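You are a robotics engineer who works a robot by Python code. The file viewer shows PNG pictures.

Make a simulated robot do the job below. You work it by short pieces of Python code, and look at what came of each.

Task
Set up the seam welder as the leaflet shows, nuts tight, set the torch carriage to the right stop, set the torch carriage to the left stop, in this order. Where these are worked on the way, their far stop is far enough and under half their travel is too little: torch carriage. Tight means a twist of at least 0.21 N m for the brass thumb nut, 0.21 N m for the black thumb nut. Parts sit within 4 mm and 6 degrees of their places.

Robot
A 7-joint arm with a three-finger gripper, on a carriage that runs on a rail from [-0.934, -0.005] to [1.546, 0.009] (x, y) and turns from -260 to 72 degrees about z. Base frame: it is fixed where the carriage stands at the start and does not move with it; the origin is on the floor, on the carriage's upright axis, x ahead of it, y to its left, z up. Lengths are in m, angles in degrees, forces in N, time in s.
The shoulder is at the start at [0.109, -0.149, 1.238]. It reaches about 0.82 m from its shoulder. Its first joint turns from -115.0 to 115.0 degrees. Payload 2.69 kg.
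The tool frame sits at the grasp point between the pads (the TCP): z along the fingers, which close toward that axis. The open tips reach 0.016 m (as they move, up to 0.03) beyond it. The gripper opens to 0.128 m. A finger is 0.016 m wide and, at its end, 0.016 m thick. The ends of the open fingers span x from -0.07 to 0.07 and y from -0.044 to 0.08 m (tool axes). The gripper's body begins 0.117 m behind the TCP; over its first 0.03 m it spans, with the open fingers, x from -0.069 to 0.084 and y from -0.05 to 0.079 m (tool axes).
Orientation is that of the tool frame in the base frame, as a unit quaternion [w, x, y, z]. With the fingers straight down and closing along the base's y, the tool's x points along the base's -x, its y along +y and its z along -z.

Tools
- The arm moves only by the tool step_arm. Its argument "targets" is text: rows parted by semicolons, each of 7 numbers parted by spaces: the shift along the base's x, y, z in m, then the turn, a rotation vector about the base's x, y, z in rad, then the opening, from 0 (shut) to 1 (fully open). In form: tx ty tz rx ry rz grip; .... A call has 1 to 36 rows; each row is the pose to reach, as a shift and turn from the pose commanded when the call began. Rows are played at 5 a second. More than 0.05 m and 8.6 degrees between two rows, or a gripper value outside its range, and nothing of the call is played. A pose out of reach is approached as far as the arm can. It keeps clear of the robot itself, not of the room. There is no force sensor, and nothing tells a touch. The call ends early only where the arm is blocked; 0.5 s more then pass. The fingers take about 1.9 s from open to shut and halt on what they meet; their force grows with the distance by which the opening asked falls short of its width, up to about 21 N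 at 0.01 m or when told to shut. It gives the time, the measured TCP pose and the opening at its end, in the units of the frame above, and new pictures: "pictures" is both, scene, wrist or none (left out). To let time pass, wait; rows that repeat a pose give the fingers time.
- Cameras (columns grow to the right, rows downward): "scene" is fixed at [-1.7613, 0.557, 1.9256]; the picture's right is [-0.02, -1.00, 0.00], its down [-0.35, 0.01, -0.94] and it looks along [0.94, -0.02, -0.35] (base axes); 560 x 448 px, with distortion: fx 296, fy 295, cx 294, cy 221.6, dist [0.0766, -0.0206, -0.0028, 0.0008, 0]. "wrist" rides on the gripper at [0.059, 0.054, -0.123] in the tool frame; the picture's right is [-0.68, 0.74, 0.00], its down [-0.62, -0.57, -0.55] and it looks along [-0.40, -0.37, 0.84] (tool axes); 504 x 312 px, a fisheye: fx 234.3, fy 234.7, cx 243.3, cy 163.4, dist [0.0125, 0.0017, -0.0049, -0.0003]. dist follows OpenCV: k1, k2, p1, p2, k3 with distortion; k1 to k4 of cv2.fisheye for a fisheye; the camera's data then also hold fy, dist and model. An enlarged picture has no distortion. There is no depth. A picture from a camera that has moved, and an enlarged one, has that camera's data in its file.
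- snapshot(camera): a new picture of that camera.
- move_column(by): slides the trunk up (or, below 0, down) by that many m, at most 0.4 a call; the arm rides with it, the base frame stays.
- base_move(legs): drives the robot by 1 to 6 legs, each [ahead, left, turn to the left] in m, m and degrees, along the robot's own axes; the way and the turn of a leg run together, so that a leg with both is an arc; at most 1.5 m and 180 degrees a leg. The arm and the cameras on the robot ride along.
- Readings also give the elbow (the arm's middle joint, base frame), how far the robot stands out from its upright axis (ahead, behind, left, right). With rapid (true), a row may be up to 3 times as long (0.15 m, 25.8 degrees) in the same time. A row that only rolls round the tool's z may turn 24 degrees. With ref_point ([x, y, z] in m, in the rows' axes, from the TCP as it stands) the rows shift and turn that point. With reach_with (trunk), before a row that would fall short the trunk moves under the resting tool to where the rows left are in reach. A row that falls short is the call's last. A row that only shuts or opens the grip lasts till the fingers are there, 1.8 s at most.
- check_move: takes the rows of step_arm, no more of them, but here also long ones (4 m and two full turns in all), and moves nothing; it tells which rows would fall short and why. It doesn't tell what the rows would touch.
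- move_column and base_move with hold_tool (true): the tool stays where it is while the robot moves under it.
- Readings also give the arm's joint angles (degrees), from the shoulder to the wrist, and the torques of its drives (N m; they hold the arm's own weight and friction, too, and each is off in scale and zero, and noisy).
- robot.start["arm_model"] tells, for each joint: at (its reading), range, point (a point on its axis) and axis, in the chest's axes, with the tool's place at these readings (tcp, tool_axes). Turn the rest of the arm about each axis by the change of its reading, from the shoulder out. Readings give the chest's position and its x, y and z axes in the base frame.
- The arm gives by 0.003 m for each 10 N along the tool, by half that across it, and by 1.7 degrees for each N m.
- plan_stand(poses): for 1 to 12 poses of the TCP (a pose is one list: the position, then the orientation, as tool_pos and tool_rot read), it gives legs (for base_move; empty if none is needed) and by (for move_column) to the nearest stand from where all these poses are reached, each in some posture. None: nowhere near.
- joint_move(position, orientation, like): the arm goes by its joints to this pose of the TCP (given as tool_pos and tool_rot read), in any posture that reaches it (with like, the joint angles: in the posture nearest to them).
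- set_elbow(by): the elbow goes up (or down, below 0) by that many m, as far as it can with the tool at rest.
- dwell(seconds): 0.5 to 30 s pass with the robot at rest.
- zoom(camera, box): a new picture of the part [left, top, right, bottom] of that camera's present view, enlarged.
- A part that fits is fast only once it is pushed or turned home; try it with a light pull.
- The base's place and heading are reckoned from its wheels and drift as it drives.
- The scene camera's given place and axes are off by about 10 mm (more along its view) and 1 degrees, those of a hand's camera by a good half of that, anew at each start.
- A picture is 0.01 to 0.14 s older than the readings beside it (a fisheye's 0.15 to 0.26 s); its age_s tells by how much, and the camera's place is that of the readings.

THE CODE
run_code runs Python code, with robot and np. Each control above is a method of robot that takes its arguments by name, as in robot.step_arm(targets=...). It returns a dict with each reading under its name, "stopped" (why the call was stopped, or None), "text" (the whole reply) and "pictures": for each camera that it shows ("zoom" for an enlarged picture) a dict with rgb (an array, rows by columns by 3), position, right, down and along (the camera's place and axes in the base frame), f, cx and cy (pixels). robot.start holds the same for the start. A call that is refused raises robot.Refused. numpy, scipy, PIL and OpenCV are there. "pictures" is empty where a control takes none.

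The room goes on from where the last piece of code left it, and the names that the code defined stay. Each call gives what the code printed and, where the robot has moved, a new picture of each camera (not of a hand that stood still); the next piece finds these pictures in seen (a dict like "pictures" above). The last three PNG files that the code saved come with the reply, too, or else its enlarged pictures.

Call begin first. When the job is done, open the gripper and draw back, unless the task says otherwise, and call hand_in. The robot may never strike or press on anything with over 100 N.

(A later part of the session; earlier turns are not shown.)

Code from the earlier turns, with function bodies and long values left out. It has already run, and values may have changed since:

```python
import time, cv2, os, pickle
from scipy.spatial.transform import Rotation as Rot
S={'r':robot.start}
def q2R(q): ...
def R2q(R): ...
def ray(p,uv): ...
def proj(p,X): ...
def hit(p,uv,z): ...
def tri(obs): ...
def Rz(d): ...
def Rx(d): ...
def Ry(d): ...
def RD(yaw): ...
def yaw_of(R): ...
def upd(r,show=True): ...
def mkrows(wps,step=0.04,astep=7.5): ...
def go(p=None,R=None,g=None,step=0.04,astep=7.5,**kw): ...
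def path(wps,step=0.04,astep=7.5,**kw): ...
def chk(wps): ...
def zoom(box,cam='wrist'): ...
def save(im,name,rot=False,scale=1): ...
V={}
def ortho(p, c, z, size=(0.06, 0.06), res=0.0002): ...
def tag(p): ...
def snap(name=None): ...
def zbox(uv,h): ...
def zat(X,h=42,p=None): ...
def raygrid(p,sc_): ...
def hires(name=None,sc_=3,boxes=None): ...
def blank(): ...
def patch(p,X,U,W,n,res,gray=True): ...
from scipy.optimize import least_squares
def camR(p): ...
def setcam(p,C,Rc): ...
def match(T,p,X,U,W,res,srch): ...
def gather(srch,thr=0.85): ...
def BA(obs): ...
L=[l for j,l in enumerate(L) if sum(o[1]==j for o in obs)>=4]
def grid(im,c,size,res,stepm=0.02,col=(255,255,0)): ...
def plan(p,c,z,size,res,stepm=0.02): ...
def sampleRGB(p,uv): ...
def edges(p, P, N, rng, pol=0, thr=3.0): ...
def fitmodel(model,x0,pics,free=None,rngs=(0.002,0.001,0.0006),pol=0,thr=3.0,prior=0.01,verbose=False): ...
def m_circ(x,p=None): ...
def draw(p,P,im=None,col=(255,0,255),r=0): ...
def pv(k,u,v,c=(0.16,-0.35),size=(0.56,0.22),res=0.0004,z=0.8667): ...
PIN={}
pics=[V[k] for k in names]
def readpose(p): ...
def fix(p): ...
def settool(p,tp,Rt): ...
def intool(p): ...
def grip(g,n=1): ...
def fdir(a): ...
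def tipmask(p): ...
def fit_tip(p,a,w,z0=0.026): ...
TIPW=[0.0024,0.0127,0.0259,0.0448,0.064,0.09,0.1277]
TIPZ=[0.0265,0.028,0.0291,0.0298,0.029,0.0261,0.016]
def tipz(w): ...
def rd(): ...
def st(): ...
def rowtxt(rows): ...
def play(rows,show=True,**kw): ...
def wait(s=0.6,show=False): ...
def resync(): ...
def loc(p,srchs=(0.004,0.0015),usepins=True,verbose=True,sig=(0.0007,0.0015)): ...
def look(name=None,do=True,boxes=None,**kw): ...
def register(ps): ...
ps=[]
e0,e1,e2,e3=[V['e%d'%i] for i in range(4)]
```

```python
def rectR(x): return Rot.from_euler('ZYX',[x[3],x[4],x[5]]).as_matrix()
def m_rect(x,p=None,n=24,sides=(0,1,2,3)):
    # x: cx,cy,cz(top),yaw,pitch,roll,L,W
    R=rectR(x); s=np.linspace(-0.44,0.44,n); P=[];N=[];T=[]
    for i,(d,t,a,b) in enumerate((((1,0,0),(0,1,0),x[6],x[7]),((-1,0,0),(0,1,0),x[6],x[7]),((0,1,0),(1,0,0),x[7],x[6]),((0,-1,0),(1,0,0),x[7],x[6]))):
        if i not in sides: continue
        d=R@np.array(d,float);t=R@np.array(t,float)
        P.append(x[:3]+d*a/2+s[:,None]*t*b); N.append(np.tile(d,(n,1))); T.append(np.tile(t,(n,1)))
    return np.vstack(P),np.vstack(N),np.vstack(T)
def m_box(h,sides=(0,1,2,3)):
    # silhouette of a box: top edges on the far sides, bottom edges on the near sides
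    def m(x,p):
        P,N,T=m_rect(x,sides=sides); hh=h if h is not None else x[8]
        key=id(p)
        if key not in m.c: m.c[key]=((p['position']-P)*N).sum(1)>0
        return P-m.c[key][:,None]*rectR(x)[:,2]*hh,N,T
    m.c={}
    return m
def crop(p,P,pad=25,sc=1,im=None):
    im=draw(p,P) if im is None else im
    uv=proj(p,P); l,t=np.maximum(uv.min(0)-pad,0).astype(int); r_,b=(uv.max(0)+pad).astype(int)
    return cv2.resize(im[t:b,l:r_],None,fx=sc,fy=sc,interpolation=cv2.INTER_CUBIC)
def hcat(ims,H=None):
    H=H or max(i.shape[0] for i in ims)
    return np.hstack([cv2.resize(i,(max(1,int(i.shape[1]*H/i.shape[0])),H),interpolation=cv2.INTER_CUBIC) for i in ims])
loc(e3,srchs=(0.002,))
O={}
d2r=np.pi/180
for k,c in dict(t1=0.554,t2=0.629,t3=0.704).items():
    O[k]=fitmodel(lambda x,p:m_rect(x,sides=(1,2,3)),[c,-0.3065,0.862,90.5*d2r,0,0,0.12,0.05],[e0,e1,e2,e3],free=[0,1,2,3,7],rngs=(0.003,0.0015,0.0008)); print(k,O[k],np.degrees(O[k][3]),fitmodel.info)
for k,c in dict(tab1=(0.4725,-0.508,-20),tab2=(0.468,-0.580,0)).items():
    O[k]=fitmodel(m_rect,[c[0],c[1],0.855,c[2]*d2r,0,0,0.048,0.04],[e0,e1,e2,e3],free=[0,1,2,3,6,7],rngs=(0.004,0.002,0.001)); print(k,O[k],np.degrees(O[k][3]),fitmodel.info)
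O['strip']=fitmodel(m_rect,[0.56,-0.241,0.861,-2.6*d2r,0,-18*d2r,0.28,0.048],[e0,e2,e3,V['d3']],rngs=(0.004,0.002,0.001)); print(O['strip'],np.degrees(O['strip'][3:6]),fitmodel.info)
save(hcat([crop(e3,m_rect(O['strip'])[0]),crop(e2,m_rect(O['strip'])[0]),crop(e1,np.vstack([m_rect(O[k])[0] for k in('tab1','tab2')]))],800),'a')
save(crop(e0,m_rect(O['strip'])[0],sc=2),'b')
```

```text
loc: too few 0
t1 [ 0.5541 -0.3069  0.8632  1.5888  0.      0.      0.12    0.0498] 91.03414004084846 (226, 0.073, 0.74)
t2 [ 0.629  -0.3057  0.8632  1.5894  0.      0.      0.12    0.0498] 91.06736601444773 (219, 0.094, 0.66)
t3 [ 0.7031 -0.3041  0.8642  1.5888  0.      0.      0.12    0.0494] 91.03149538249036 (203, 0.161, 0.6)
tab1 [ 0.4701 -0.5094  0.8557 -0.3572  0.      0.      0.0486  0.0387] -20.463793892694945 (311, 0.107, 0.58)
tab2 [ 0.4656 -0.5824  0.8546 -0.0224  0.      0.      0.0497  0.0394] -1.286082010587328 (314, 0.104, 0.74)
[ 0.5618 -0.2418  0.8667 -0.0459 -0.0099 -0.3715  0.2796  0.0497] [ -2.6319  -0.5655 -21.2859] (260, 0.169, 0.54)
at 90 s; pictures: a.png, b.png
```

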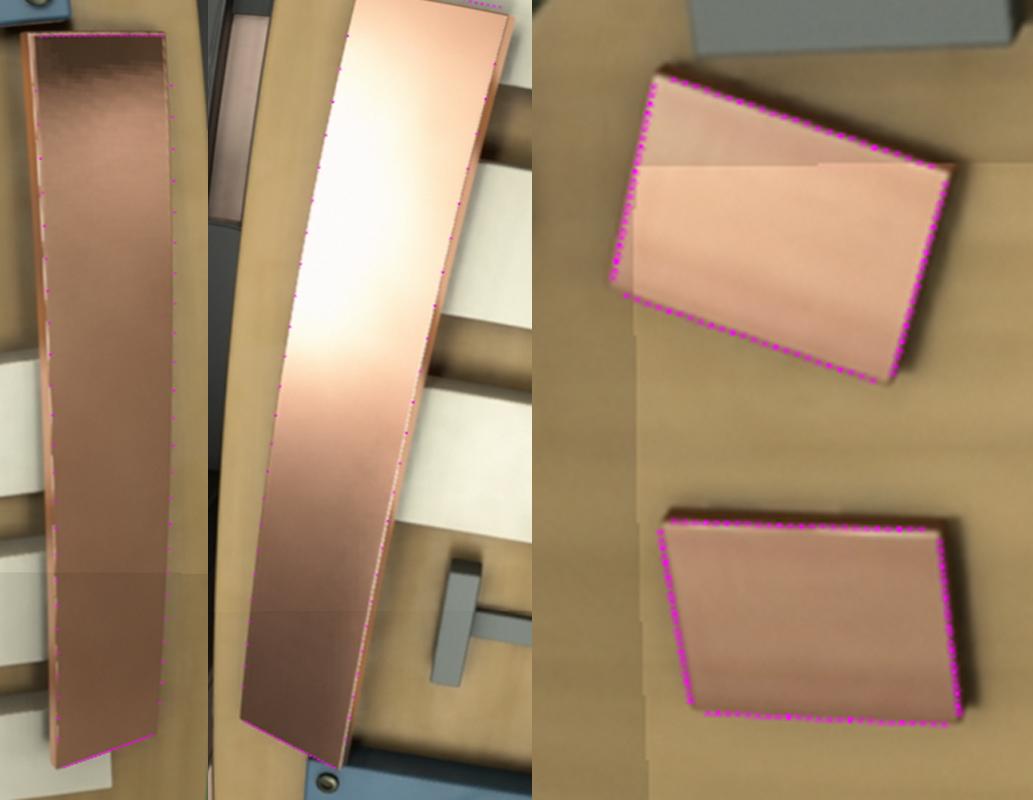

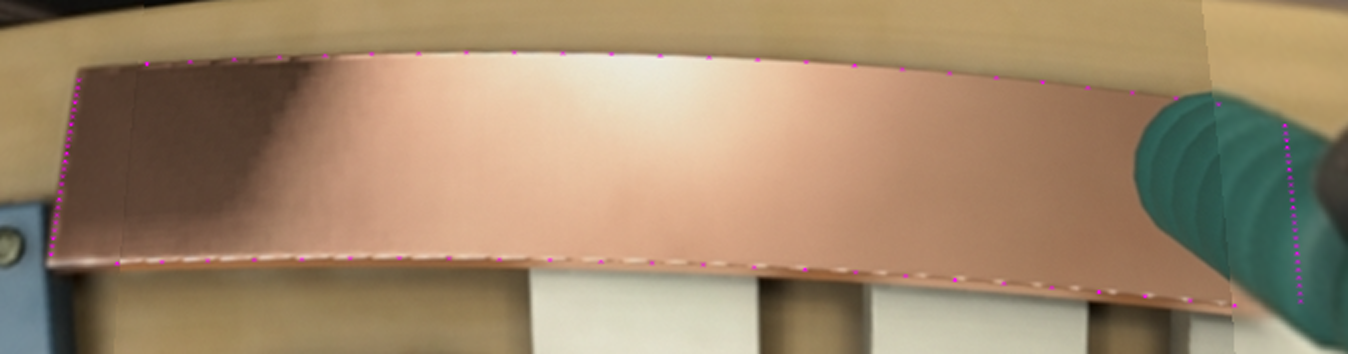

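```python
E=[e0,e1,e2,e3]
for k,c in dict(barA=(0.488,-0.2945),barB=(0.489,-0.473)).items():
    O[k]=fitmodel(m_rect,[c[0],c[1],0.861,1*d2r,0,0,0.05,0.012],E,free=[0,1,2,3],rngs=(0.002,0.001,0.0008)); print(k,O[k],np.degrees(O[k][3]),fitmodel.info)
for k,c in dict(bn1=(0.7235,-0.4145,0.865,0.0037),bn2=(0.604,-0.5045,0.865,0.0037),sp1=(0.711,-0.474,0.867,0.0037)).items():
    O[k]=fitmodel(m_circ,c,E,pol=1,rngs=(0.003,0.0015,0.0008)); print(k,O[k],fitmodel.info)
    print('   outer',fitmodel(m_circ,np.r_[O[k][:3],0.015 if k[0]=='b' else 0.009],E,free=[3],rngs=(0.002,0.001)),fitmodel.info)
sy=np.degrees(O['strip'][3])
def axrot(ax,deg): return Rot.from_rotvec(np.array(ax,float)/np.linalg.norm(ax)*np.radians(deg)).as_matrix()
ax=Rz(sy)@[1,0,0]
Rg=axrot(ax,-5)@RD(sy)
print(Rg[:,2])
# near finger's inner lower corner is put 1.5 mm above the bench
ctip=np.array([0.5515,-0.2418-0.0011+0.0005-0.0108,0])
w_=0.072; ctip[2]=0.850+0.0008+(0.036+0.013)*np.sin(np.radians(5))
Pg=ctip-Rg[:,2]*tipz(w_); print(Pg)
chk([(Pg+[0,0,0.08],Rg),(Pg,Rg)])
```

```text
barA [ 0.4861 -0.2939  0.8603  0.0072  0.      0.      0.05    0.012 ] 0.41366249912891867 (264, 0.109, 0.73)
barB [ 0.488  -0.4725  0.8621  0.0108  0.      0.      0.05    0.012 ] 0.6206123394349166 (287, 0.112, 0.6)
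bn1 [ 0.7235 -0.4146  0.8658  0.0044] (135, 0.161, 0.52)
   outer [ 0.7235 -0.4146  0.8658  0.0152] (147, 0.396, 0.24)
bn2 [ 0.6031 -0.5041  0.8679  0.0045] (76, 0.161, 0.54)
   outer [ 0.6031 -0.5041  0.8679  0.015 ] (114, 0.371, 0.29)
sp1 [ 0.7095 -0.4736  0.8689  0.0042] (168, 0.199, 0.5)
   outer [ 0.7095 -0.4736  0.8689  0.011 ] (165, 0.282, 0.39)
[-0.004  -0.0871 -0.9962]
[ 0.5516 -0.2508  0.8831]
every row is in reach
at 90 s; pictures: scene, wrist
```

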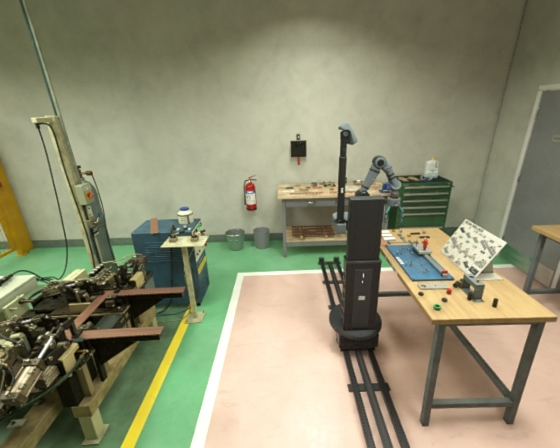

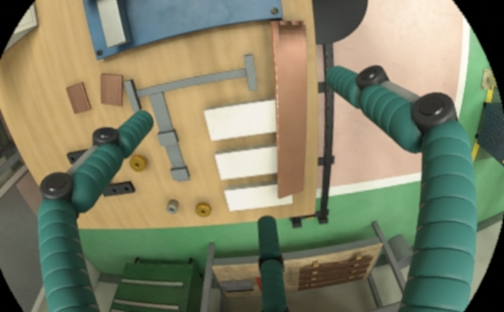

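```python
def G(w): return float(np.clip(w/0.128,0,1))
def fing(T,R,w,dz=-0.002):
    rho=w/2+0.008
    return np.vstack([T+(m_circ(np.r_[fdir(a)[:2]*rho,tipz(w)+dz,0.008])[0])@R.T for a in(90,210,330)])
CB=[[130,20,290,180],[220,20,380,180],[170,110,330,270]]
path([(Pg+[0,-0.02,0.12],Rg,G(0.081)),(Pg+[0,0,0.04],Rg)],show=False); wait(show=True)
p=look('h')
x=fitmodel(m_rect,O['strip'],[p],free=[0,1,3],rngs=(0.003,0.0015,0.001)); print(x,np.degrees(x[3]),fitmodel.info)
im=draw(p,fing(Pg,Rg,0.081),col=(255,255,0)); draw(p,m_rect(x)[0],im); draw(p,m_rect(O['t1'])[0],im,(255,0,0));draw(p,m_rect(O['t2'])[0],im,(255,0,0))
save(im[50:800,250:1300],'a')
```

```text
t=94 pos [ 0.5492 -0.2516  0.922 ] err [-2.4 -0.8 -1.1] [-0.2  0.1  0. ] yaw -2.6 w 0.081 J [-26 107  48 124 -22   4 -58] 
loc: too few 0
[ 0.5605 -0.2411  0.8667 -0.0506 -0.0099 -0.3715  0.2796  0.0497] -2.897834585425464 (65, 0.116, 0.74)
at 94 s; pictures: scene, wrist, a.png
```

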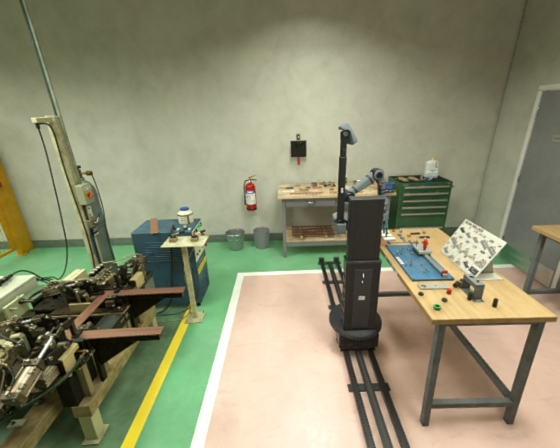

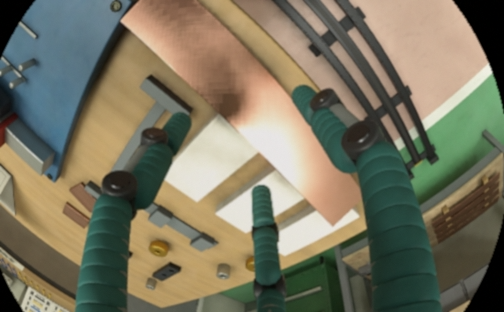

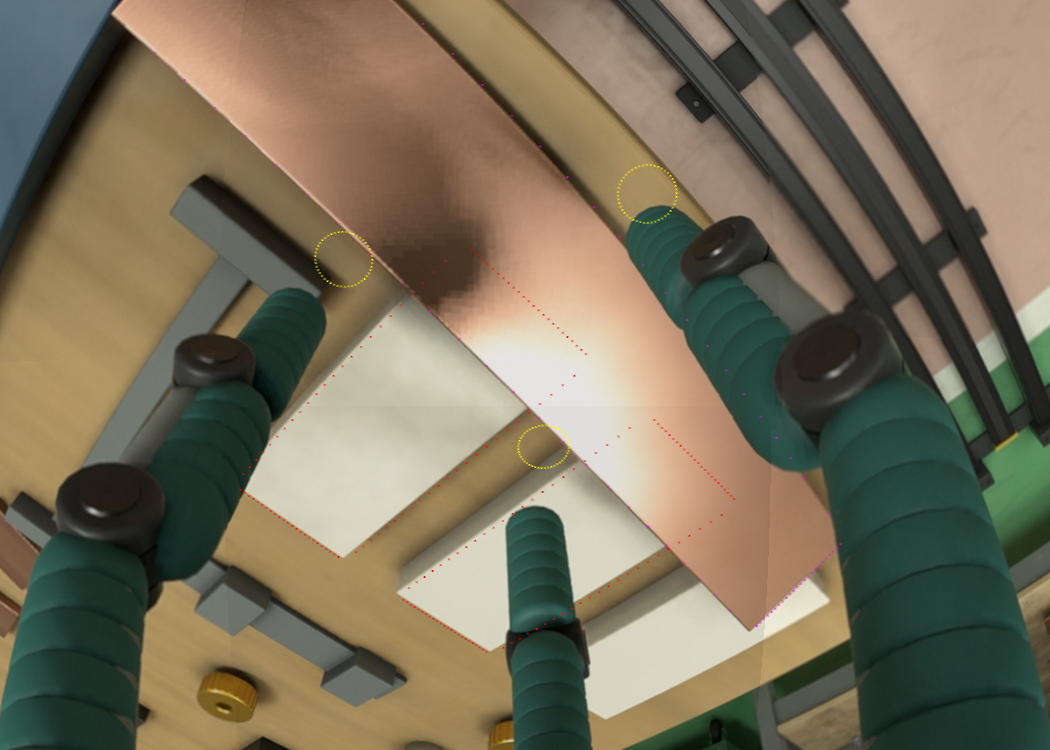

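```python
go(Pg+[0,0,0.012],step=0.015,show=False); wait(show=True)
go(Pg+[0,0,0.001],step=0.006,show=False); wait(show=True)
p=look('h',do=False,boxes=CB)
x=fitmodel(m_rect,O['strip'],[p],free=[0,1,3],rngs=(0.003,0.0015,0.001)); print(x,np.degrees(x[3]),fitmodel.info)
im=draw(p,m_rect(x)[0]); draw(p,m_rect(O['t1'])[0],im,(255,0,0));draw(p,m_rect(O['t2'])[0],im,(255,0,0))
save(im[150:750,400:1150],'a')
```

```text
t=95 pos [ 0.5515 -0.2531  0.895 ] err [-0.1 -2.3 -0.1] [-0.2  0.1  0. ] yaw -2.6 w 0.081 J [-33 112  54 118 -24   4 -54] 
t=96 pos [ 0.5517 -0.2516  0.8844] err [ 0.1 -0.8  0.3] [-0.2  0.1  0. ] yaw -2.6 w 0.081 J [-35 114  56 116 -24   4 -53] 
[ 0.562  -0.2413  0.8667 -0.054  -0.0099 -0.3715  0.2796  0.0497] -3.0958532949366693 (70, 0.209, 0.47)
at 96 s; pictures: scene, wrist, a.png
```

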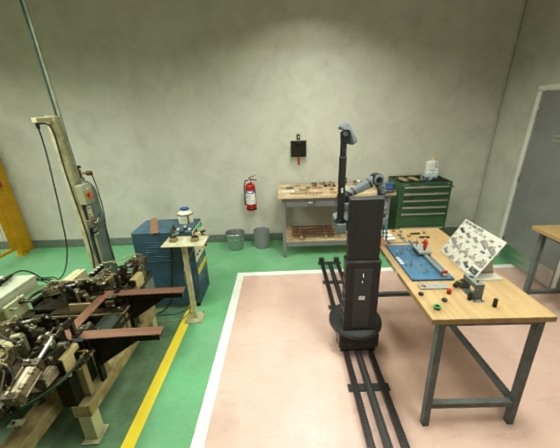

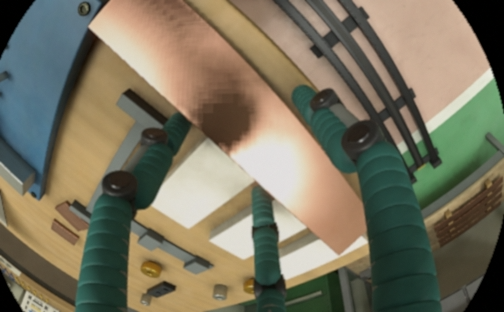

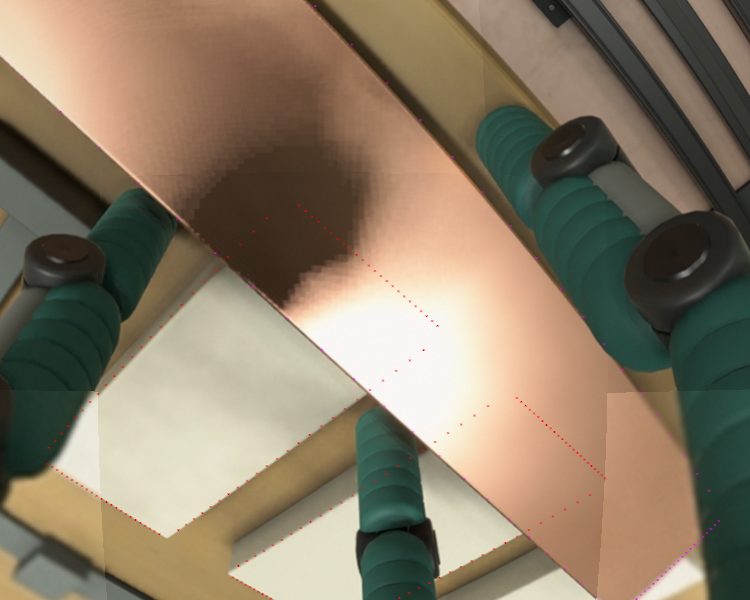

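```python
go(Pg+[0,0,0.0003],show=False)
grip(G(0.074)); grip(G(0.055),3); wait(show=True); print(S['r']['joint torques'])
go(Pg+[0,0,0.02],step=0.005,show=False); wait(show=True); print(S['r']['joint torques'])
p=look('h',do=False)
x0=O['strip'].copy(); x0[2]+=0.0195
x=fitmodel(m_rect,x0,[p],free=[0,1,2,3,4,5],rngs=(0.005,0.003,0.0015,0.001)); print(x,np.degrees(x[3:6]),fitmodel.info)
im=draw(p,m_rect(x)[0],r=1)
save(im[0:800,250:1300],'a')
```

```text
t=99 pos [ 0.5511 -0.2521  0.884 ] err [-0.5 -1.3  0.6] [0.1 0.2 0. ] yaw -2.6 w 0.071 J [-34 113  56 116 -24   4 -54] 
[1.64, -0.08, -14.01, -2.22, 0.06, -0.99, -0.09]
t=102 pos [ 0.5519 -0.2509  0.9044] err [ 0.3 -0.1  1.3] [-0.3  0.1 -0.1] yaw -2.7 w 0.071 J [-32 111  52 120 -24   4 -55] 
[0.84, -0.05, -15.6, -2.61, -0.08, -0.39, -0.07]
[ 0.5588 -0.2407  0.888  -0.0267 -0.0522 -0.347   0.2796  0.0497] [ -1.5305  -2.9897 -19.8827] (53, 0.096, 0.7)
at 102 s; pictures: scene, wrist, a.png
```

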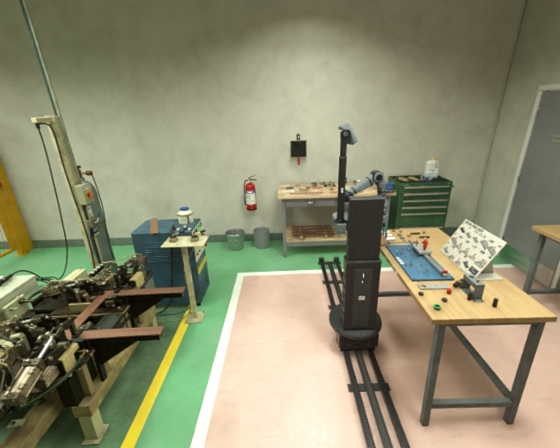

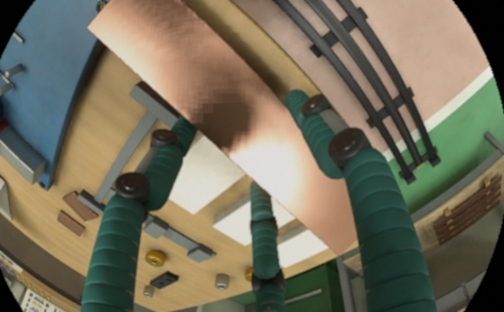

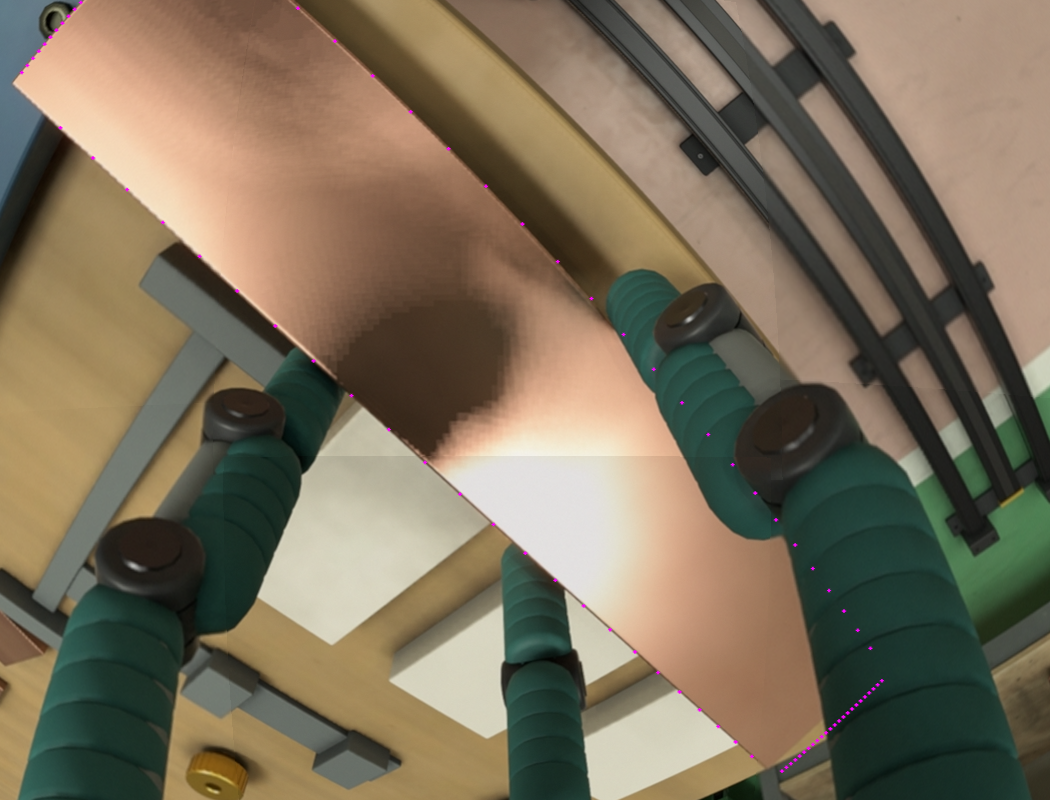

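```python
x0=O['strip'].copy(); x0[2]+=0.0205; x0[1]+=0.001
x=fitmodel(m_rect,x0,[p],free=[0,1,2,3,4,5],rngs=(0.002,0.0015,0.001),prior=0.001); print(x,np.degrees(x[3:6]),fitmodel.info)
def hold(p,pos,R): S['H']=(p['RT'].T@(np.array(pos)-p['T']),p['RT'].T@R); return S['H']
def toolfor(pos,R):
    Rt=R@S['H'][1].T; return np.array(pos)-Rt@S['H'][0],Rt
hold(p,x0[:3],rectR(x0)); print(S['H'])
Rs=Rz(-89.4)@Rx(-6)
Pt,Rt=toolfor([0.4815,-0.383,0.862+0.006+0.0026],Rs); print(Pt,Rt[:,2],yaw_of(Rt))
print('tips',[ (Pt+Rt@np.r_[fdir(a)[:2]*0.0435,tipz(0.071)]) for a in(90,210,330)])
path([(S['p']+[0,0,0.06],None),(np.r_[0.50,-0.36,0.99],RD(-45)),(Pt+[0,0,0.04],Rt)],step=0.025,astep=5,show=False); wait(show=True)
p=look('h')
x=fitmodel(m_rect,np.r_[p['T']+p['RT']@S['H'][0],Rot.from_matrix(p['RT']@S['H'][1]).as_euler('ZYX'),0.28,0.05],[p],free=[0,1,2,3,4,5],rngs=(0.002,0.0015,0.001),prior=0.002); print(x,np.degrees(x[3:6]),fitmodel.info)
save(draw(p,m_rect(x)[0],r=1)[::1,200:1300],'a')
```

```text
[ 0.5603 -0.2417  0.8862 -0.0414 -0.0272 -0.3719  0.2796  0.0497] [ -2.3734  -1.5581 -21.3079] (55, 0.067, 0.73)
(array([-0.0094,  0.0121,  0.0161]), array([[-0.9999, -0.0046,  0.0145],
       [-0.0004,  0.9609,  0.2768],
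       [-0.0152,  0.2767, -0.9608]]))
[ 0.4667 -0.374   0.8845] [ 0.1746  0.017  -0.9845] -89.22324771649726
tips [array([ 0.5144, -0.373 ,  0.8643]), array([ 0.4507, -0.4114,  0.8524]), array([ 0.4497, -0.3361,  0.8535])]
t=107 pos [ 0.4656 -0.3736  0.9241] err [-1.1  0.4 -0.4] [-0.  -0.1  0.1] yaw -89.1 w 0.071 J [ 17  89  50 112  17  28 -46] 
loc n=3+2 res 0.05 d [ 0.12 -0.48  0.33] [0.05 0.04 0.03]
[ 0.4798 -0.3807  0.9084 -1.5563 -0.0259 -0.1061  0.28    0.05  ] [-89.1711  -1.4822  -6.0773] (58, 0.032, 0.86)
at 107 s; pictures: scene, wrist, a.png
```

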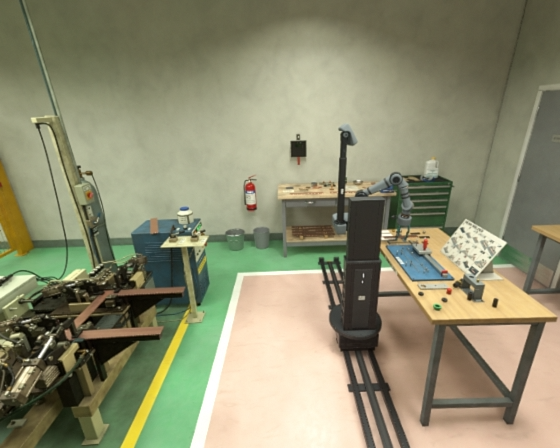

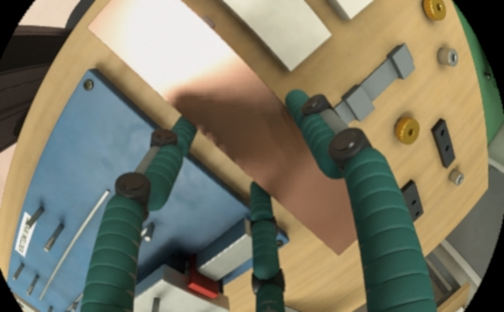

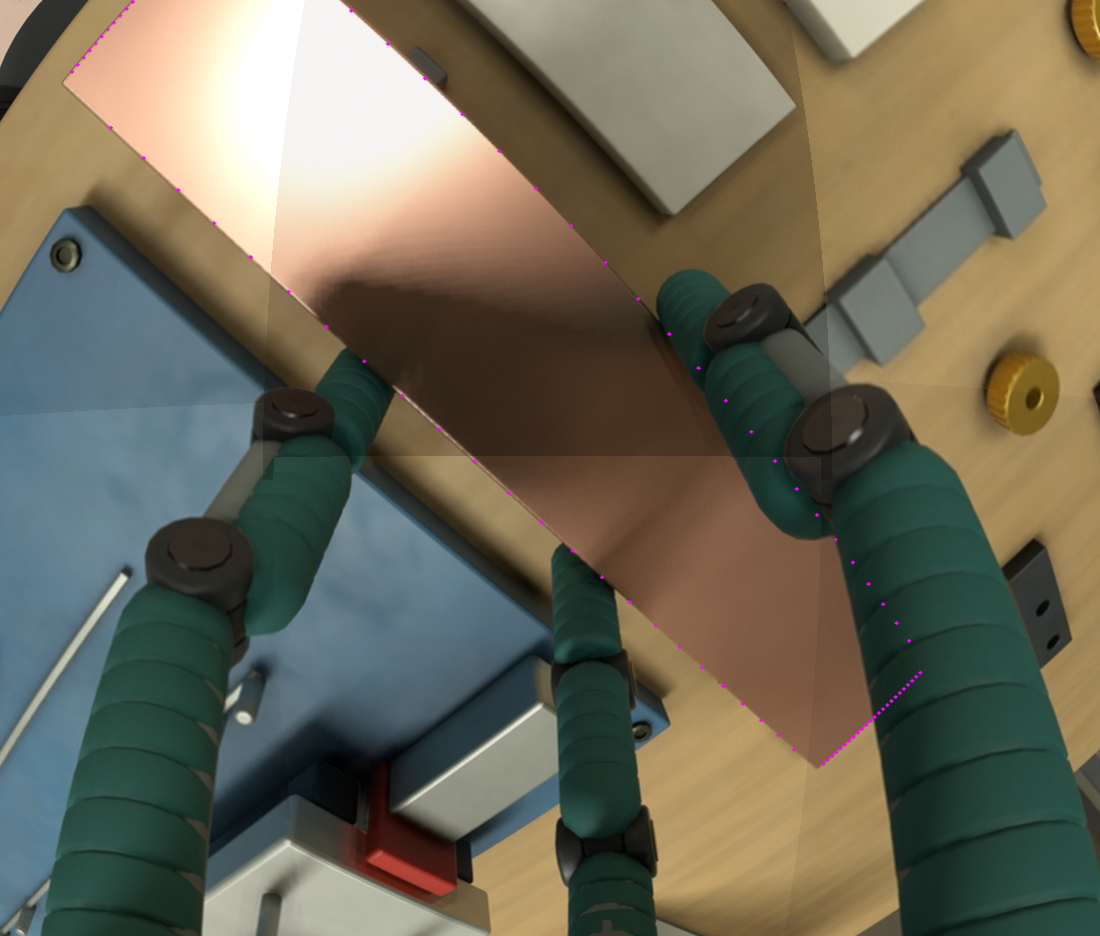

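```python
hold(p,x[:3],rectR(x))
Rs=Rz(-89.4)@Rx(-6.5)
Pt,Rt=toolfor([0.482,-0.383,0.8615+0.006+0.0028],Rs); print(Pt)
print('tips',[ (Pt+Rt@np.r_[fdir(a)[:2]*0.0435,tipz(0.071)]) for a in(90,210,330)])
go(Pt+[0,0,0.008],Rt,step=0.01,show=False); go(Pt,step=0.003,show=False); wait(show=True)
for w in (0.066,0.070,0.074,0.078,0.084): grip(G(w),2)
wait(show=True)
go(Pt+[0,0,0.06],step=0.01,show=False); go(Pt+[0.03,0,0.12],RD(-90),show=False); wait()
p=look('h')
x=fitmodel(m_rect,[0.482,-0.383,0.868,-89.4*d2r,0,0,0.28,0.05],[p],free=[0,1,2,3],rngs=(0.004,0.002,0.001)); print(x,np.degrees(x[3:6]),fitmodel.info); O['strip']=x
save(draw(p,m_rect(x)[0],r=1)[:800,300:1300],'a')
```

```text
[ 0.4681 -0.3768  0.8866]
tips [array([ 0.5157, -0.3753,  0.8662]), array([ 0.4518, -0.4133,  0.8536]), array([ 0.4509, -0.338 ,  0.8567])]
t=110 pos [ 0.4675 -0.3784  0.8868] err [-0.5 -1.7  0.2] [-0.  -0.   0.3] yaw -89.0 w 0.071 J [ 18  87  57 108  18  25 -45] 
t=115 pos [ 0.4667 -0.3785  0.8857] err [-1.3 -1.8 -0.9] [-0.2  0.1 -0.1] yaw -89.4 w 0.0835 J [ 18  87  57 108  18  25 -44] 
loc n=11+4 res 0.10 d [ 0.34 -0.44 -0.03] [-0.01  0.11  0.06]
[ 0.4812 -0.3858  0.8661 -1.5611  0.      0.      0.28    0.05  ] [-89.445   0.      0.   ] (94, 0.063, 0.68)
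at 118 s; pictures: scene, wrist, a.png
```

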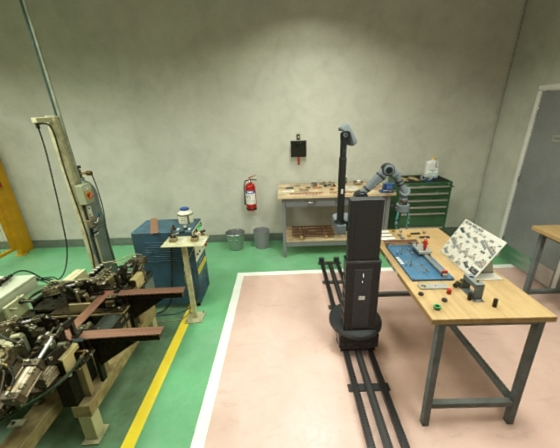

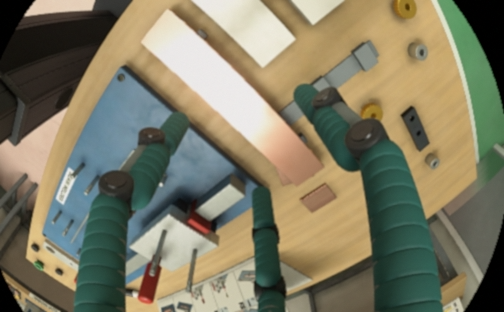

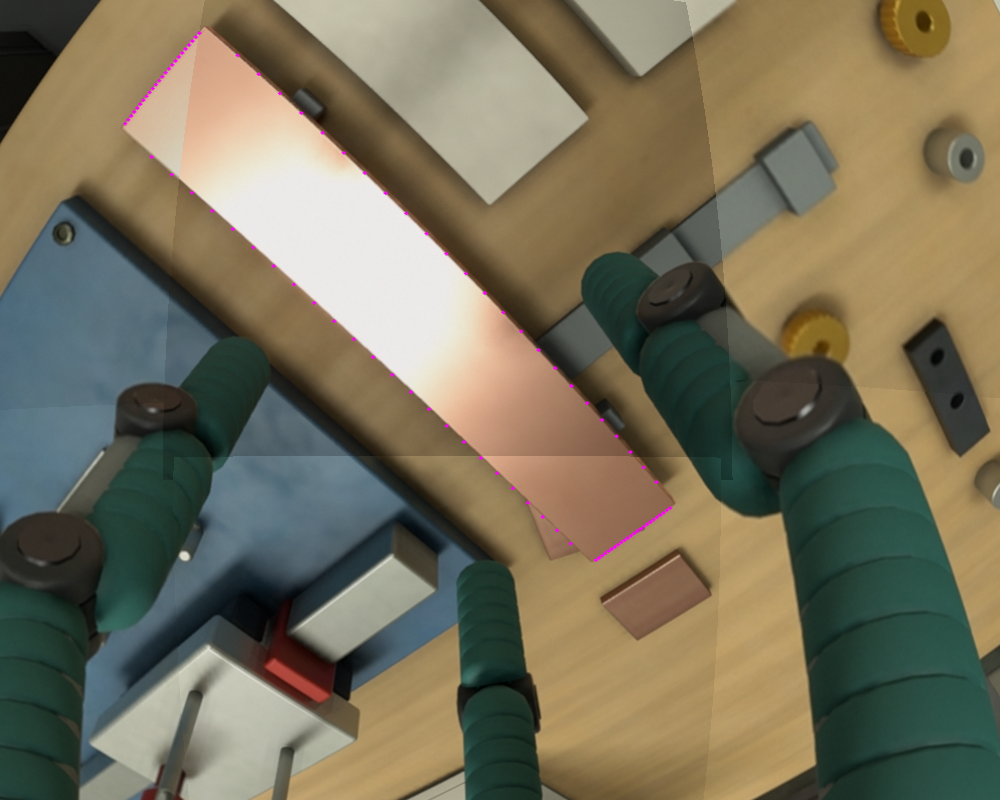

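```python
def m_cyl(z0,z1,n=12):
    def m(x,p):
        c=np.array([x[0],x[1],0]); d=c-p['position']; d[2]=0; D=np.linalg.norm(d); d/=D; t=np.array([-d[1],d[0],0]); a=np.arcsin(min(0.99,x[3]/D))
        P=[];N=[]
        for s in(1,-1):
            nn=s*t*np.cos(a)-d*np.sin(a)
            P.append(c+nn*x[3]+np.linspace(z0,z1,n)[:,None]*np.array([0,0,1.])); N.append(np.tile(nn,(n,1)))
        P=np.vstack(P); return P,np.vstack(N),np.tile([0,0,1.],(len(P),1))
    return m
for k in ('endR','endL','bk3','bk4','heelR','heelL','studR','studL'):
    c=PIN[k]; x=fitmodel(m_cyl(0.872,c[2]-0.004),np.r_[c[:3],0.003],pics,free=[0,1,3],rngs=(0.001,0.0006)); print(k,x,fitmodel.info)
for k,y in dict(railF=-0.3265,railB=-0.3815).items():
    O[k]=fitmodel(lambda x,p:m_rect(x,n=60,sides=(2,3)),[0.157,y,0.868,0.35*d2r,0,0,0.36,0.003],pics,free=[1,2,3,7],pol=-1,rngs=(0.0012,0.0008,0.0005)); print(k,O[k],np.degrees(O[k][3]),fitmodel.info)
z=V['c12']; u,v=proj(z,[-0.01,-0.355,0.87]).astype(int)
a=cv2.resize(z['rgb'][v-110:v+110,u-110:u+110],None,fx=3,fy=3,interpolation=cv2.INTER_CUBIC)
z=V['e2']; u,v=proj(z,[0.32,-0.355,0.87]).astype(int)
save(np.hstack([a,cv2.resize(z['rgb'][v-110:v+110,u-110:u+110],None,fx=3,fy=3,interpolation=cv2.INTER_CUBIC)]),'a')
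```

```text
endR [-0.0268 -0.3552  0.8853  0.0039] (201, 0.038, 0.85)
endL [ 0.3417 -0.3541  0.885   0.0029] (114, 0.116, 0.71)
code36:4: RuntimeWarning: invalid value encountered in arcsin
  c=np.array([x[0],x[1],0]); d=c-p['position']; d[2]=0; D=np.linalg.norm(d); d/=D; t=np.array([-d[1],d[0],0]); a=np.arcsin(min(0.99,x[3]/D))
bk3 [ 0.0731 -0.3831  0.8853  0.0026] (150, 0.219, 0.46)
bk4 [ 0.2407 -0.3829  0.8849  0.0036] (233, 0.347, 0.39)
heelR [ 0.072  -0.2728  0.8991  0.0039] (198, 0.047, 0.94)
heelL [ 0.2417 -0.2717  0.8988  0.0039] (211, 0.113, 0.7)
studR [ 0.0721 -0.3047  0.9081  0.0037] (210, 0.193, 0.51)
studL [ 0.2417 -0.3037  0.9078  0.0037] (173, 0.137, 0.59)
railF [ 0.157  -0.3263  0.869   0.0066  0.      0.      0.36    0.0028] 0.3801518602273247 (1227, 0.072, 0.9)
railB [ 0.157  -0.3818  0.8691  0.0067  0.      0.      0.36    0.0029] 0.38539461688280013 (1292, 0.096, 0.78)
at 118 s; pictures: a.png
```

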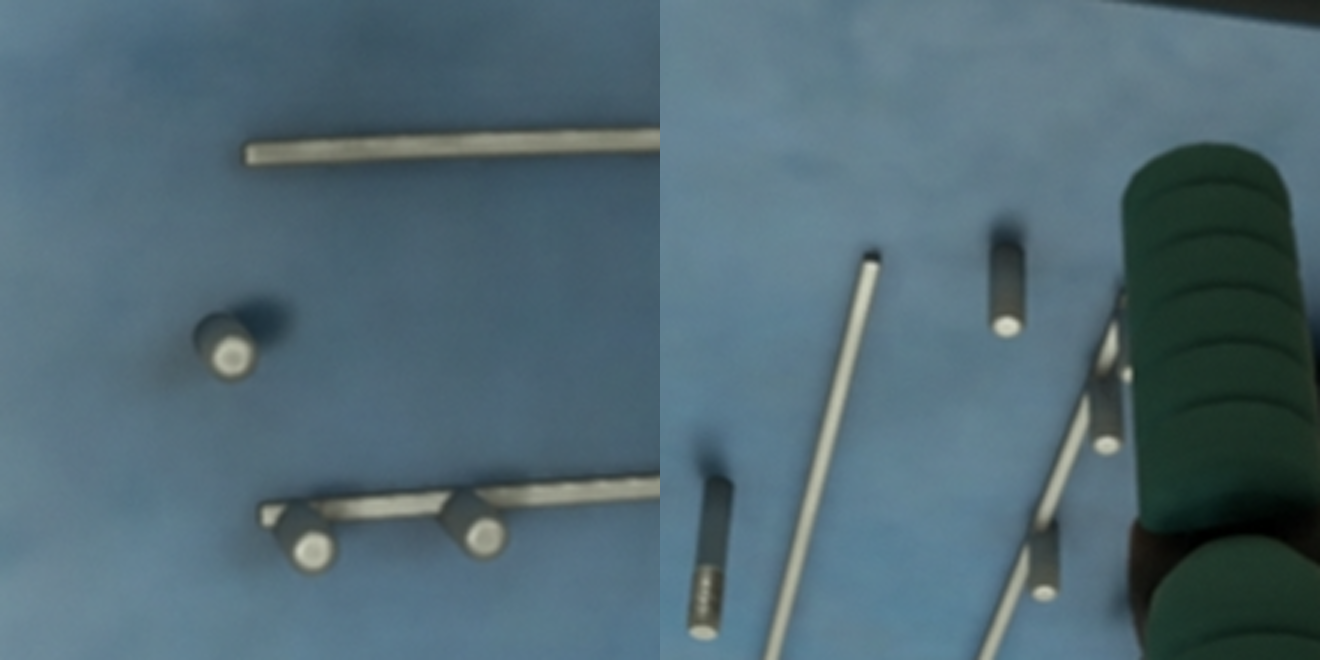

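```python
go((0.62,-0.31,0.99),Rx(10)@RD(-47.7),G(0.128),show=False); wait(show=True); pa=look('f0')
go((0.66,-0.32,0.97),RD(-89),show=False); wait(show=True); pb=look('f1')
for k in ('t1','t2','t3'):
    O[k]=fitmodel(m_rect,O[k],[pa,pb],free=[0,1,2,3,6,7],rngs=(0.003,0.0015,0.0008)); print(k,O[k],np.degrees(O[k][3]),fitmodel.info)
P=np.vstack([m_rect(O[k])[0] for k in('t1','t2','t3')])
save(hcat([crop(pa,P),crop(pb,P)],500),'a')
```

```text
t=121 pos [ 0.6198 -0.3121  0.9899] err [-0.2 -2.1 -0.1] [0.1 0.1 0.1] yaw -47.2 w 0.1282 J [ 11  61  39 113  -7  44 -40] 
loc: too few 2
t=123 pos [ 0.6575 -0.321   0.9708] err [-2.5 -1.   0.8] [0.2 0.  0.2] yaw -88.8 w 0.1282 J [  0  66  42 112  -8  31  14] 
loc: too few 0
t1 [ 0.5566 -0.3075  0.8695  1.5879  0.      0.      0.116   0.0485] 90.97755580839785 (167, 0.038, 0.81)
t2 [ 0.6298 -0.3063  0.8695  1.5877  0.      0.      0.116   0.0485] 90.96704921382387 (192, 0.042, 0.74)
t3 [ 0.7029 -0.3048  0.8696  1.5886  0.      0.      0.1167  0.0485] 91.01947291646258 (160, 0.03, 0.85)
at 123 s; pictures: scene, wrist, a.png
```

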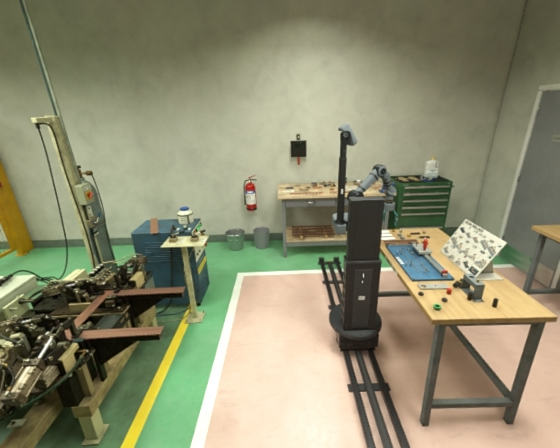

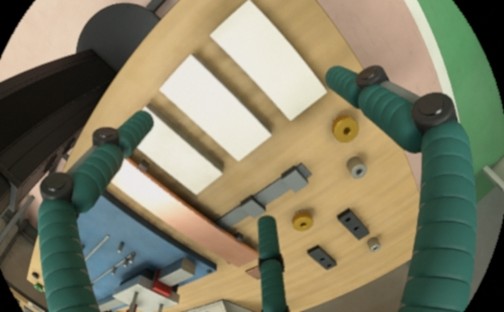

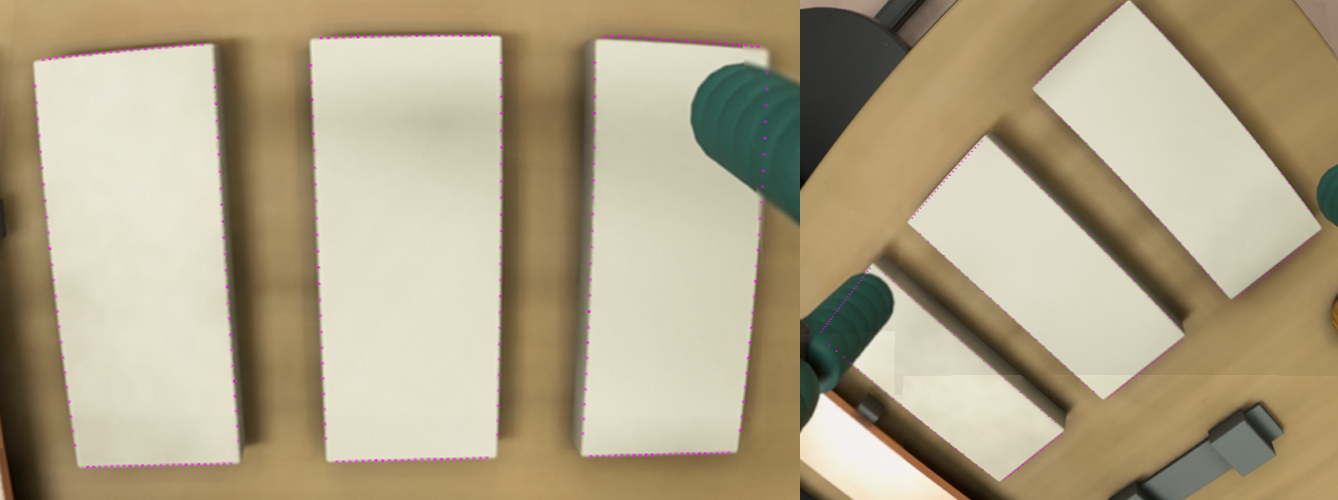

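```python
for k in ('t1','t2','t3'):
    x=O[k].copy(); x[2]=0.8622; x[6]=0.1193; x[7]=0.05
    O[k]=fitmodel(m_rect,x,[pa,pb],free=[0,1,3,6,7],rngs=(0.003,0.0015,0.0008)); print(k,O[k],np.degrees(O[k][3]),fitmodel.info)
def servo(P,R=None,n=2,tol=0.0007,show=True):
    # command P, then trim with the readings
    R=S['R'] if R is None else R
    go(P,R,step=0.01,show=False); wait()
    for i in range(n):
        e=np.array(P)-rd()[0]
        if np.abs(e).max()<tol: break
        go(S['p']+e*0.7,show=False); wait()
    if show: print('servo err',np.round((rd()[0]-P)*1000,1),'cmd-P',np.round((S['p']-P)*1000,1)); 
def pick_tile(k):
    x=O[k]; yaw=np.degrees(x[3])-180; R=RD(yaw); d=R[:,1]
    P=np.r_[x[:2],0.850+0.004+tipz(0.072)]-d*0.012
    go(P+[0,0,0.03],R,G(0.083),show=False); wait(show=True)
    p=look('h',do=False,boxes=CB); y=fitmodel(m_rect,x,[p],free=[0,1,3],rngs=(0.003,0.0015,0.0008)); print('seen',y[:2]-x[:2],fitmodel.info)
    P[:2]+=y[:2]-x[:2]+(S['p']-rd()[0])[:2]*0.7
    go(P+[0,0,0.015],step=0.01,show=False); go(P,step=0.005,show=False); wait(show=True)
    grip(G(0.074)); grip(G(0.058),3); wait(show=True)
    p=look('h',do=False,boxes=CB); y=fitmodel(m_rect,y,[p],free=[0,1,3],rngs=(0.003,0.0015,0.0008)); print('held',y,fitmodel.info)
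    hold(p,y[:3],rectR(y)); print(S['H'])
    go(S['p']+[0,0,0.03],step=0.008,show=False); wait(show=True)
    p=look('h',do=False,boxes=CB)
    y=heldrect(p,y[6],y[7],free=[0,1,2,3,4,5]); 
    save(draw(p,m_rect(y)[0],r=1)[100:750,400:1150],'a'); return y
def heldrect(p,Ln,Wd,free=(0,1,3),rngs=(0.002,0.001,0.0007),prior=0.001,sides=(0,1,2,3)):
    x0=np.r_[p['T']+p['RT']@S['H'][0],Rot.from_matrix(p['RT']@S['H'][1]).as_euler('ZYX'),Ln,Wd]
    x=fitmodel(lambda x,q:m_rect(x,sides=sides),x0,[p],free=list(free),rngs=rngs,prior=prior); print('in hand: d',np.round((x-x0)[:3]*1000,2),np.round(np.degrees((x-x0)[3:6]),2),fitmodel.info)
    return x
y=pick_tile('t3')
```

```text
t1 [ 0.5548 -0.3089  0.8622  1.5871  0.      0.      0.1194  0.05  ] 90.93456410363046 (124, 0.036, 0.79)
t2 [ 0.6302 -0.3077  0.8622  1.5867  0.      0.      0.1194  0.05  ] 90.91162183488473 (127, 0.03, 0.78)
t3 [ 0.7028 -0.3067  0.8622  1.5889  0.      0.      0.1194  0.0501] 91.03855693144403 (137, 0.028, 0.8)
t=124 pos [ 0.6887 -0.3076  0.9114] err [-2.1 -0.8 -0.7] [-0.2 -0.2  0.1] yaw -88.8 w 0.0834 J [ -3  65  53 108  -6  23  22] 
seen [0.0016 0.0007] (87, 0.083, 0.79)
t=127 pos [ 0.6924 -0.3058  0.8831] err [-1.5 -0.2  1. ] [-0.2 -0.2  0.1] yaw -88.8 w 0.0834 J [ -3  64  58 106  -5  19  23] 
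t=129 pos [ 0.6925 -0.3058  0.8833] err [-1.4 -0.2  1.2] [-0.2 -0.2  0.1] yaw -88.8 w 0.0717 J [ -3  64  58 106  -5  19  23] 
held [ 0.7028 -0.3055  0.8622  1.5915  0.      0.      0.1194  0.0501] (81, 0.035, 0.73)
(array([0.0001, 0.0103, 0.0211]), array([[ 1.    , -0.0012, -0.0014],
       [-0.0012, -1.    ,  0.0005],
       [-0.0014, -0.0005, -1.    ]]))
t=131 pos [ 0.6918 -0.3057  0.9099] err [-2.1 -0.1 -2.2] [-0.2 -0.   0.1] yaw -88.8 w 0.0717 J [ -3  64  53 107  -6  23  22] 
in hand: d [ 0.09 -0.05  0.38] [ 0.18  0.47 -0.15] (82, 0.02, 0.96)
at 131 s; pictures: scene, wrist, a.png
```

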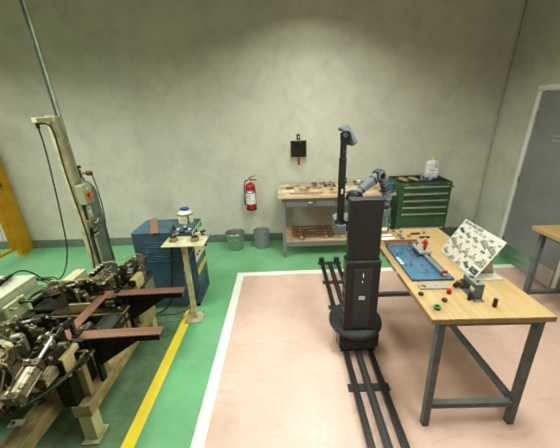

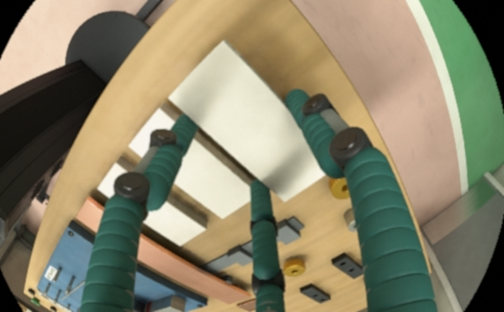

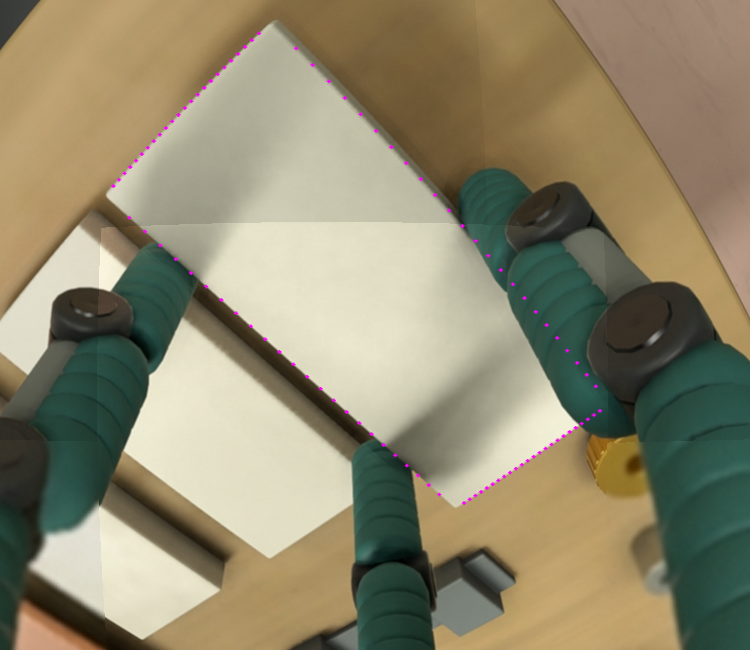

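```python
PY=0.37  # plate yaw, degrees
def NP(dx,dy=0,z=0): return np.r_[0.1573,-0.35405,z]+Rz(PY)@[dx,dy,0]
def sethold_rect(p,y): hold(p,y[:3],rectR(y))
sethold_rect(S['last'] if 'T' in S['last'] else fix(S['last']),y); print(S['H'])
def nearest(Rcur,Rwant):
    return min([Rwant,Rwant@Rz(180)],key=lambda R:Rot.from_matrix(R@Rcur.T).magnitude())
def vstep(pos,Rw,Ln,Wd,free=(0,1,3),gain=1.0,move=True,boxes=None,fit=True):
    wait(); p=look('h',boxes=boxes)
    if fit:
        y=heldrect(p,Ln,Wd,free=free); sethold_rect(p,y)
    else: y=np.r_[p['T']+p['RT']@S['H'][0],Rot.from_matrix(p['RT']@S['H'][1]).as_euler('ZYX'),Ln,Wd]
    e=np.array(pos)-y[:3]; er=Rot.from_matrix(Rw@rectR(y).T).as_rotvec()
    print('  to go',np.round(e*1000,2),np.round(np.degrees(er),2))
    if move:
        dR=Rot.from_rotvec(er*gain).as_matrix(); arm=y[:3]-p['T']
        go(S['p']+e*gain+arm-dR@arm,dR@S['R'],step=0.004,show=False)
    return p,y,e
Rw=Rz(PY+180)
Pt,Rt=toolfor(NP(0,0,0.878),Rw); print(Pt,yaw_of(Rt))
path([(np.r_[S['p'][:2],0.97],None),(np.r_[0.55,-0.35,0.98],Rt),(np.r_[Pt[:2],0.98],Rt),(Pt+[0,0,0.02],Rt)],step=0.03,show=False); wait(show=True)
p,y,e=vstep(NP(0,0,0.878+0.008),Rw,0.1194,0.05,free=(0,1,2,3,4,5))
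p,y,e=vstep(NP(0,0,0.878+0.005),Rw,0.1194,0.05)
p,y,e=vstep(NP(0,0,0.878+0.005),Rw,0.1194,0.05,move=False)
save(draw(p,m_rect(y)[0],r=1)[50:800,300:1250],'a')
```

```text
(array([0.0001, 0.0104, 0.0207]), array([[ 1.    , -0.0044,  0.0068],
       [-0.0044, -1.    , -0.0021],
       [ 0.0068,  0.0021, -1.    ]]))
[ 0.1576 -0.3644  0.8987] 0.11618532386707242
t=138 pos [ 0.1571 -0.3636  0.9184] err [-0.5  0.8 -0.3] [-0.1  0.4 -0.1] yaw 0.0 w 0.0717 J [  65   75   49  112   -6   21 -144] 
loc n=13+2 res 0.17 d [-0.3  -0.2   0.71] [-0.06 -0.01 -0.06]
in hand: d [-0.07  0.22  0.34] [-0.14 -0.21  0.04] (81, 0.018, 0.94)
  to go [  0.92  -0.8  -12.68] [ 0.15 -0.55  0.23]
loc n=10+3 res 0.14 d [-0.06  0.31 -0.06] [0.03 0.02 0.08]
in hand: d [ 0.   -0.03  0.  ] [-0.03  0.    0.  ] (81, 0.018, 0.96)
  to go [ 0.89  0.65 -3.1 ] [-0.31 -0.02 -0.26]
loc n=10+1 res 0.18 d [0.89 0.07 0.43] [0.02 0.   0.04]
in hand: d [ 0.   -0.01  0.  ] [-0.01  0.    0.  ] (81, 0.017, 0.96)
  to go [-0.14  0.49  0.02] [0.23 0.5  0.23]
at 142 s; pictures: scene, wrist, a.png
```

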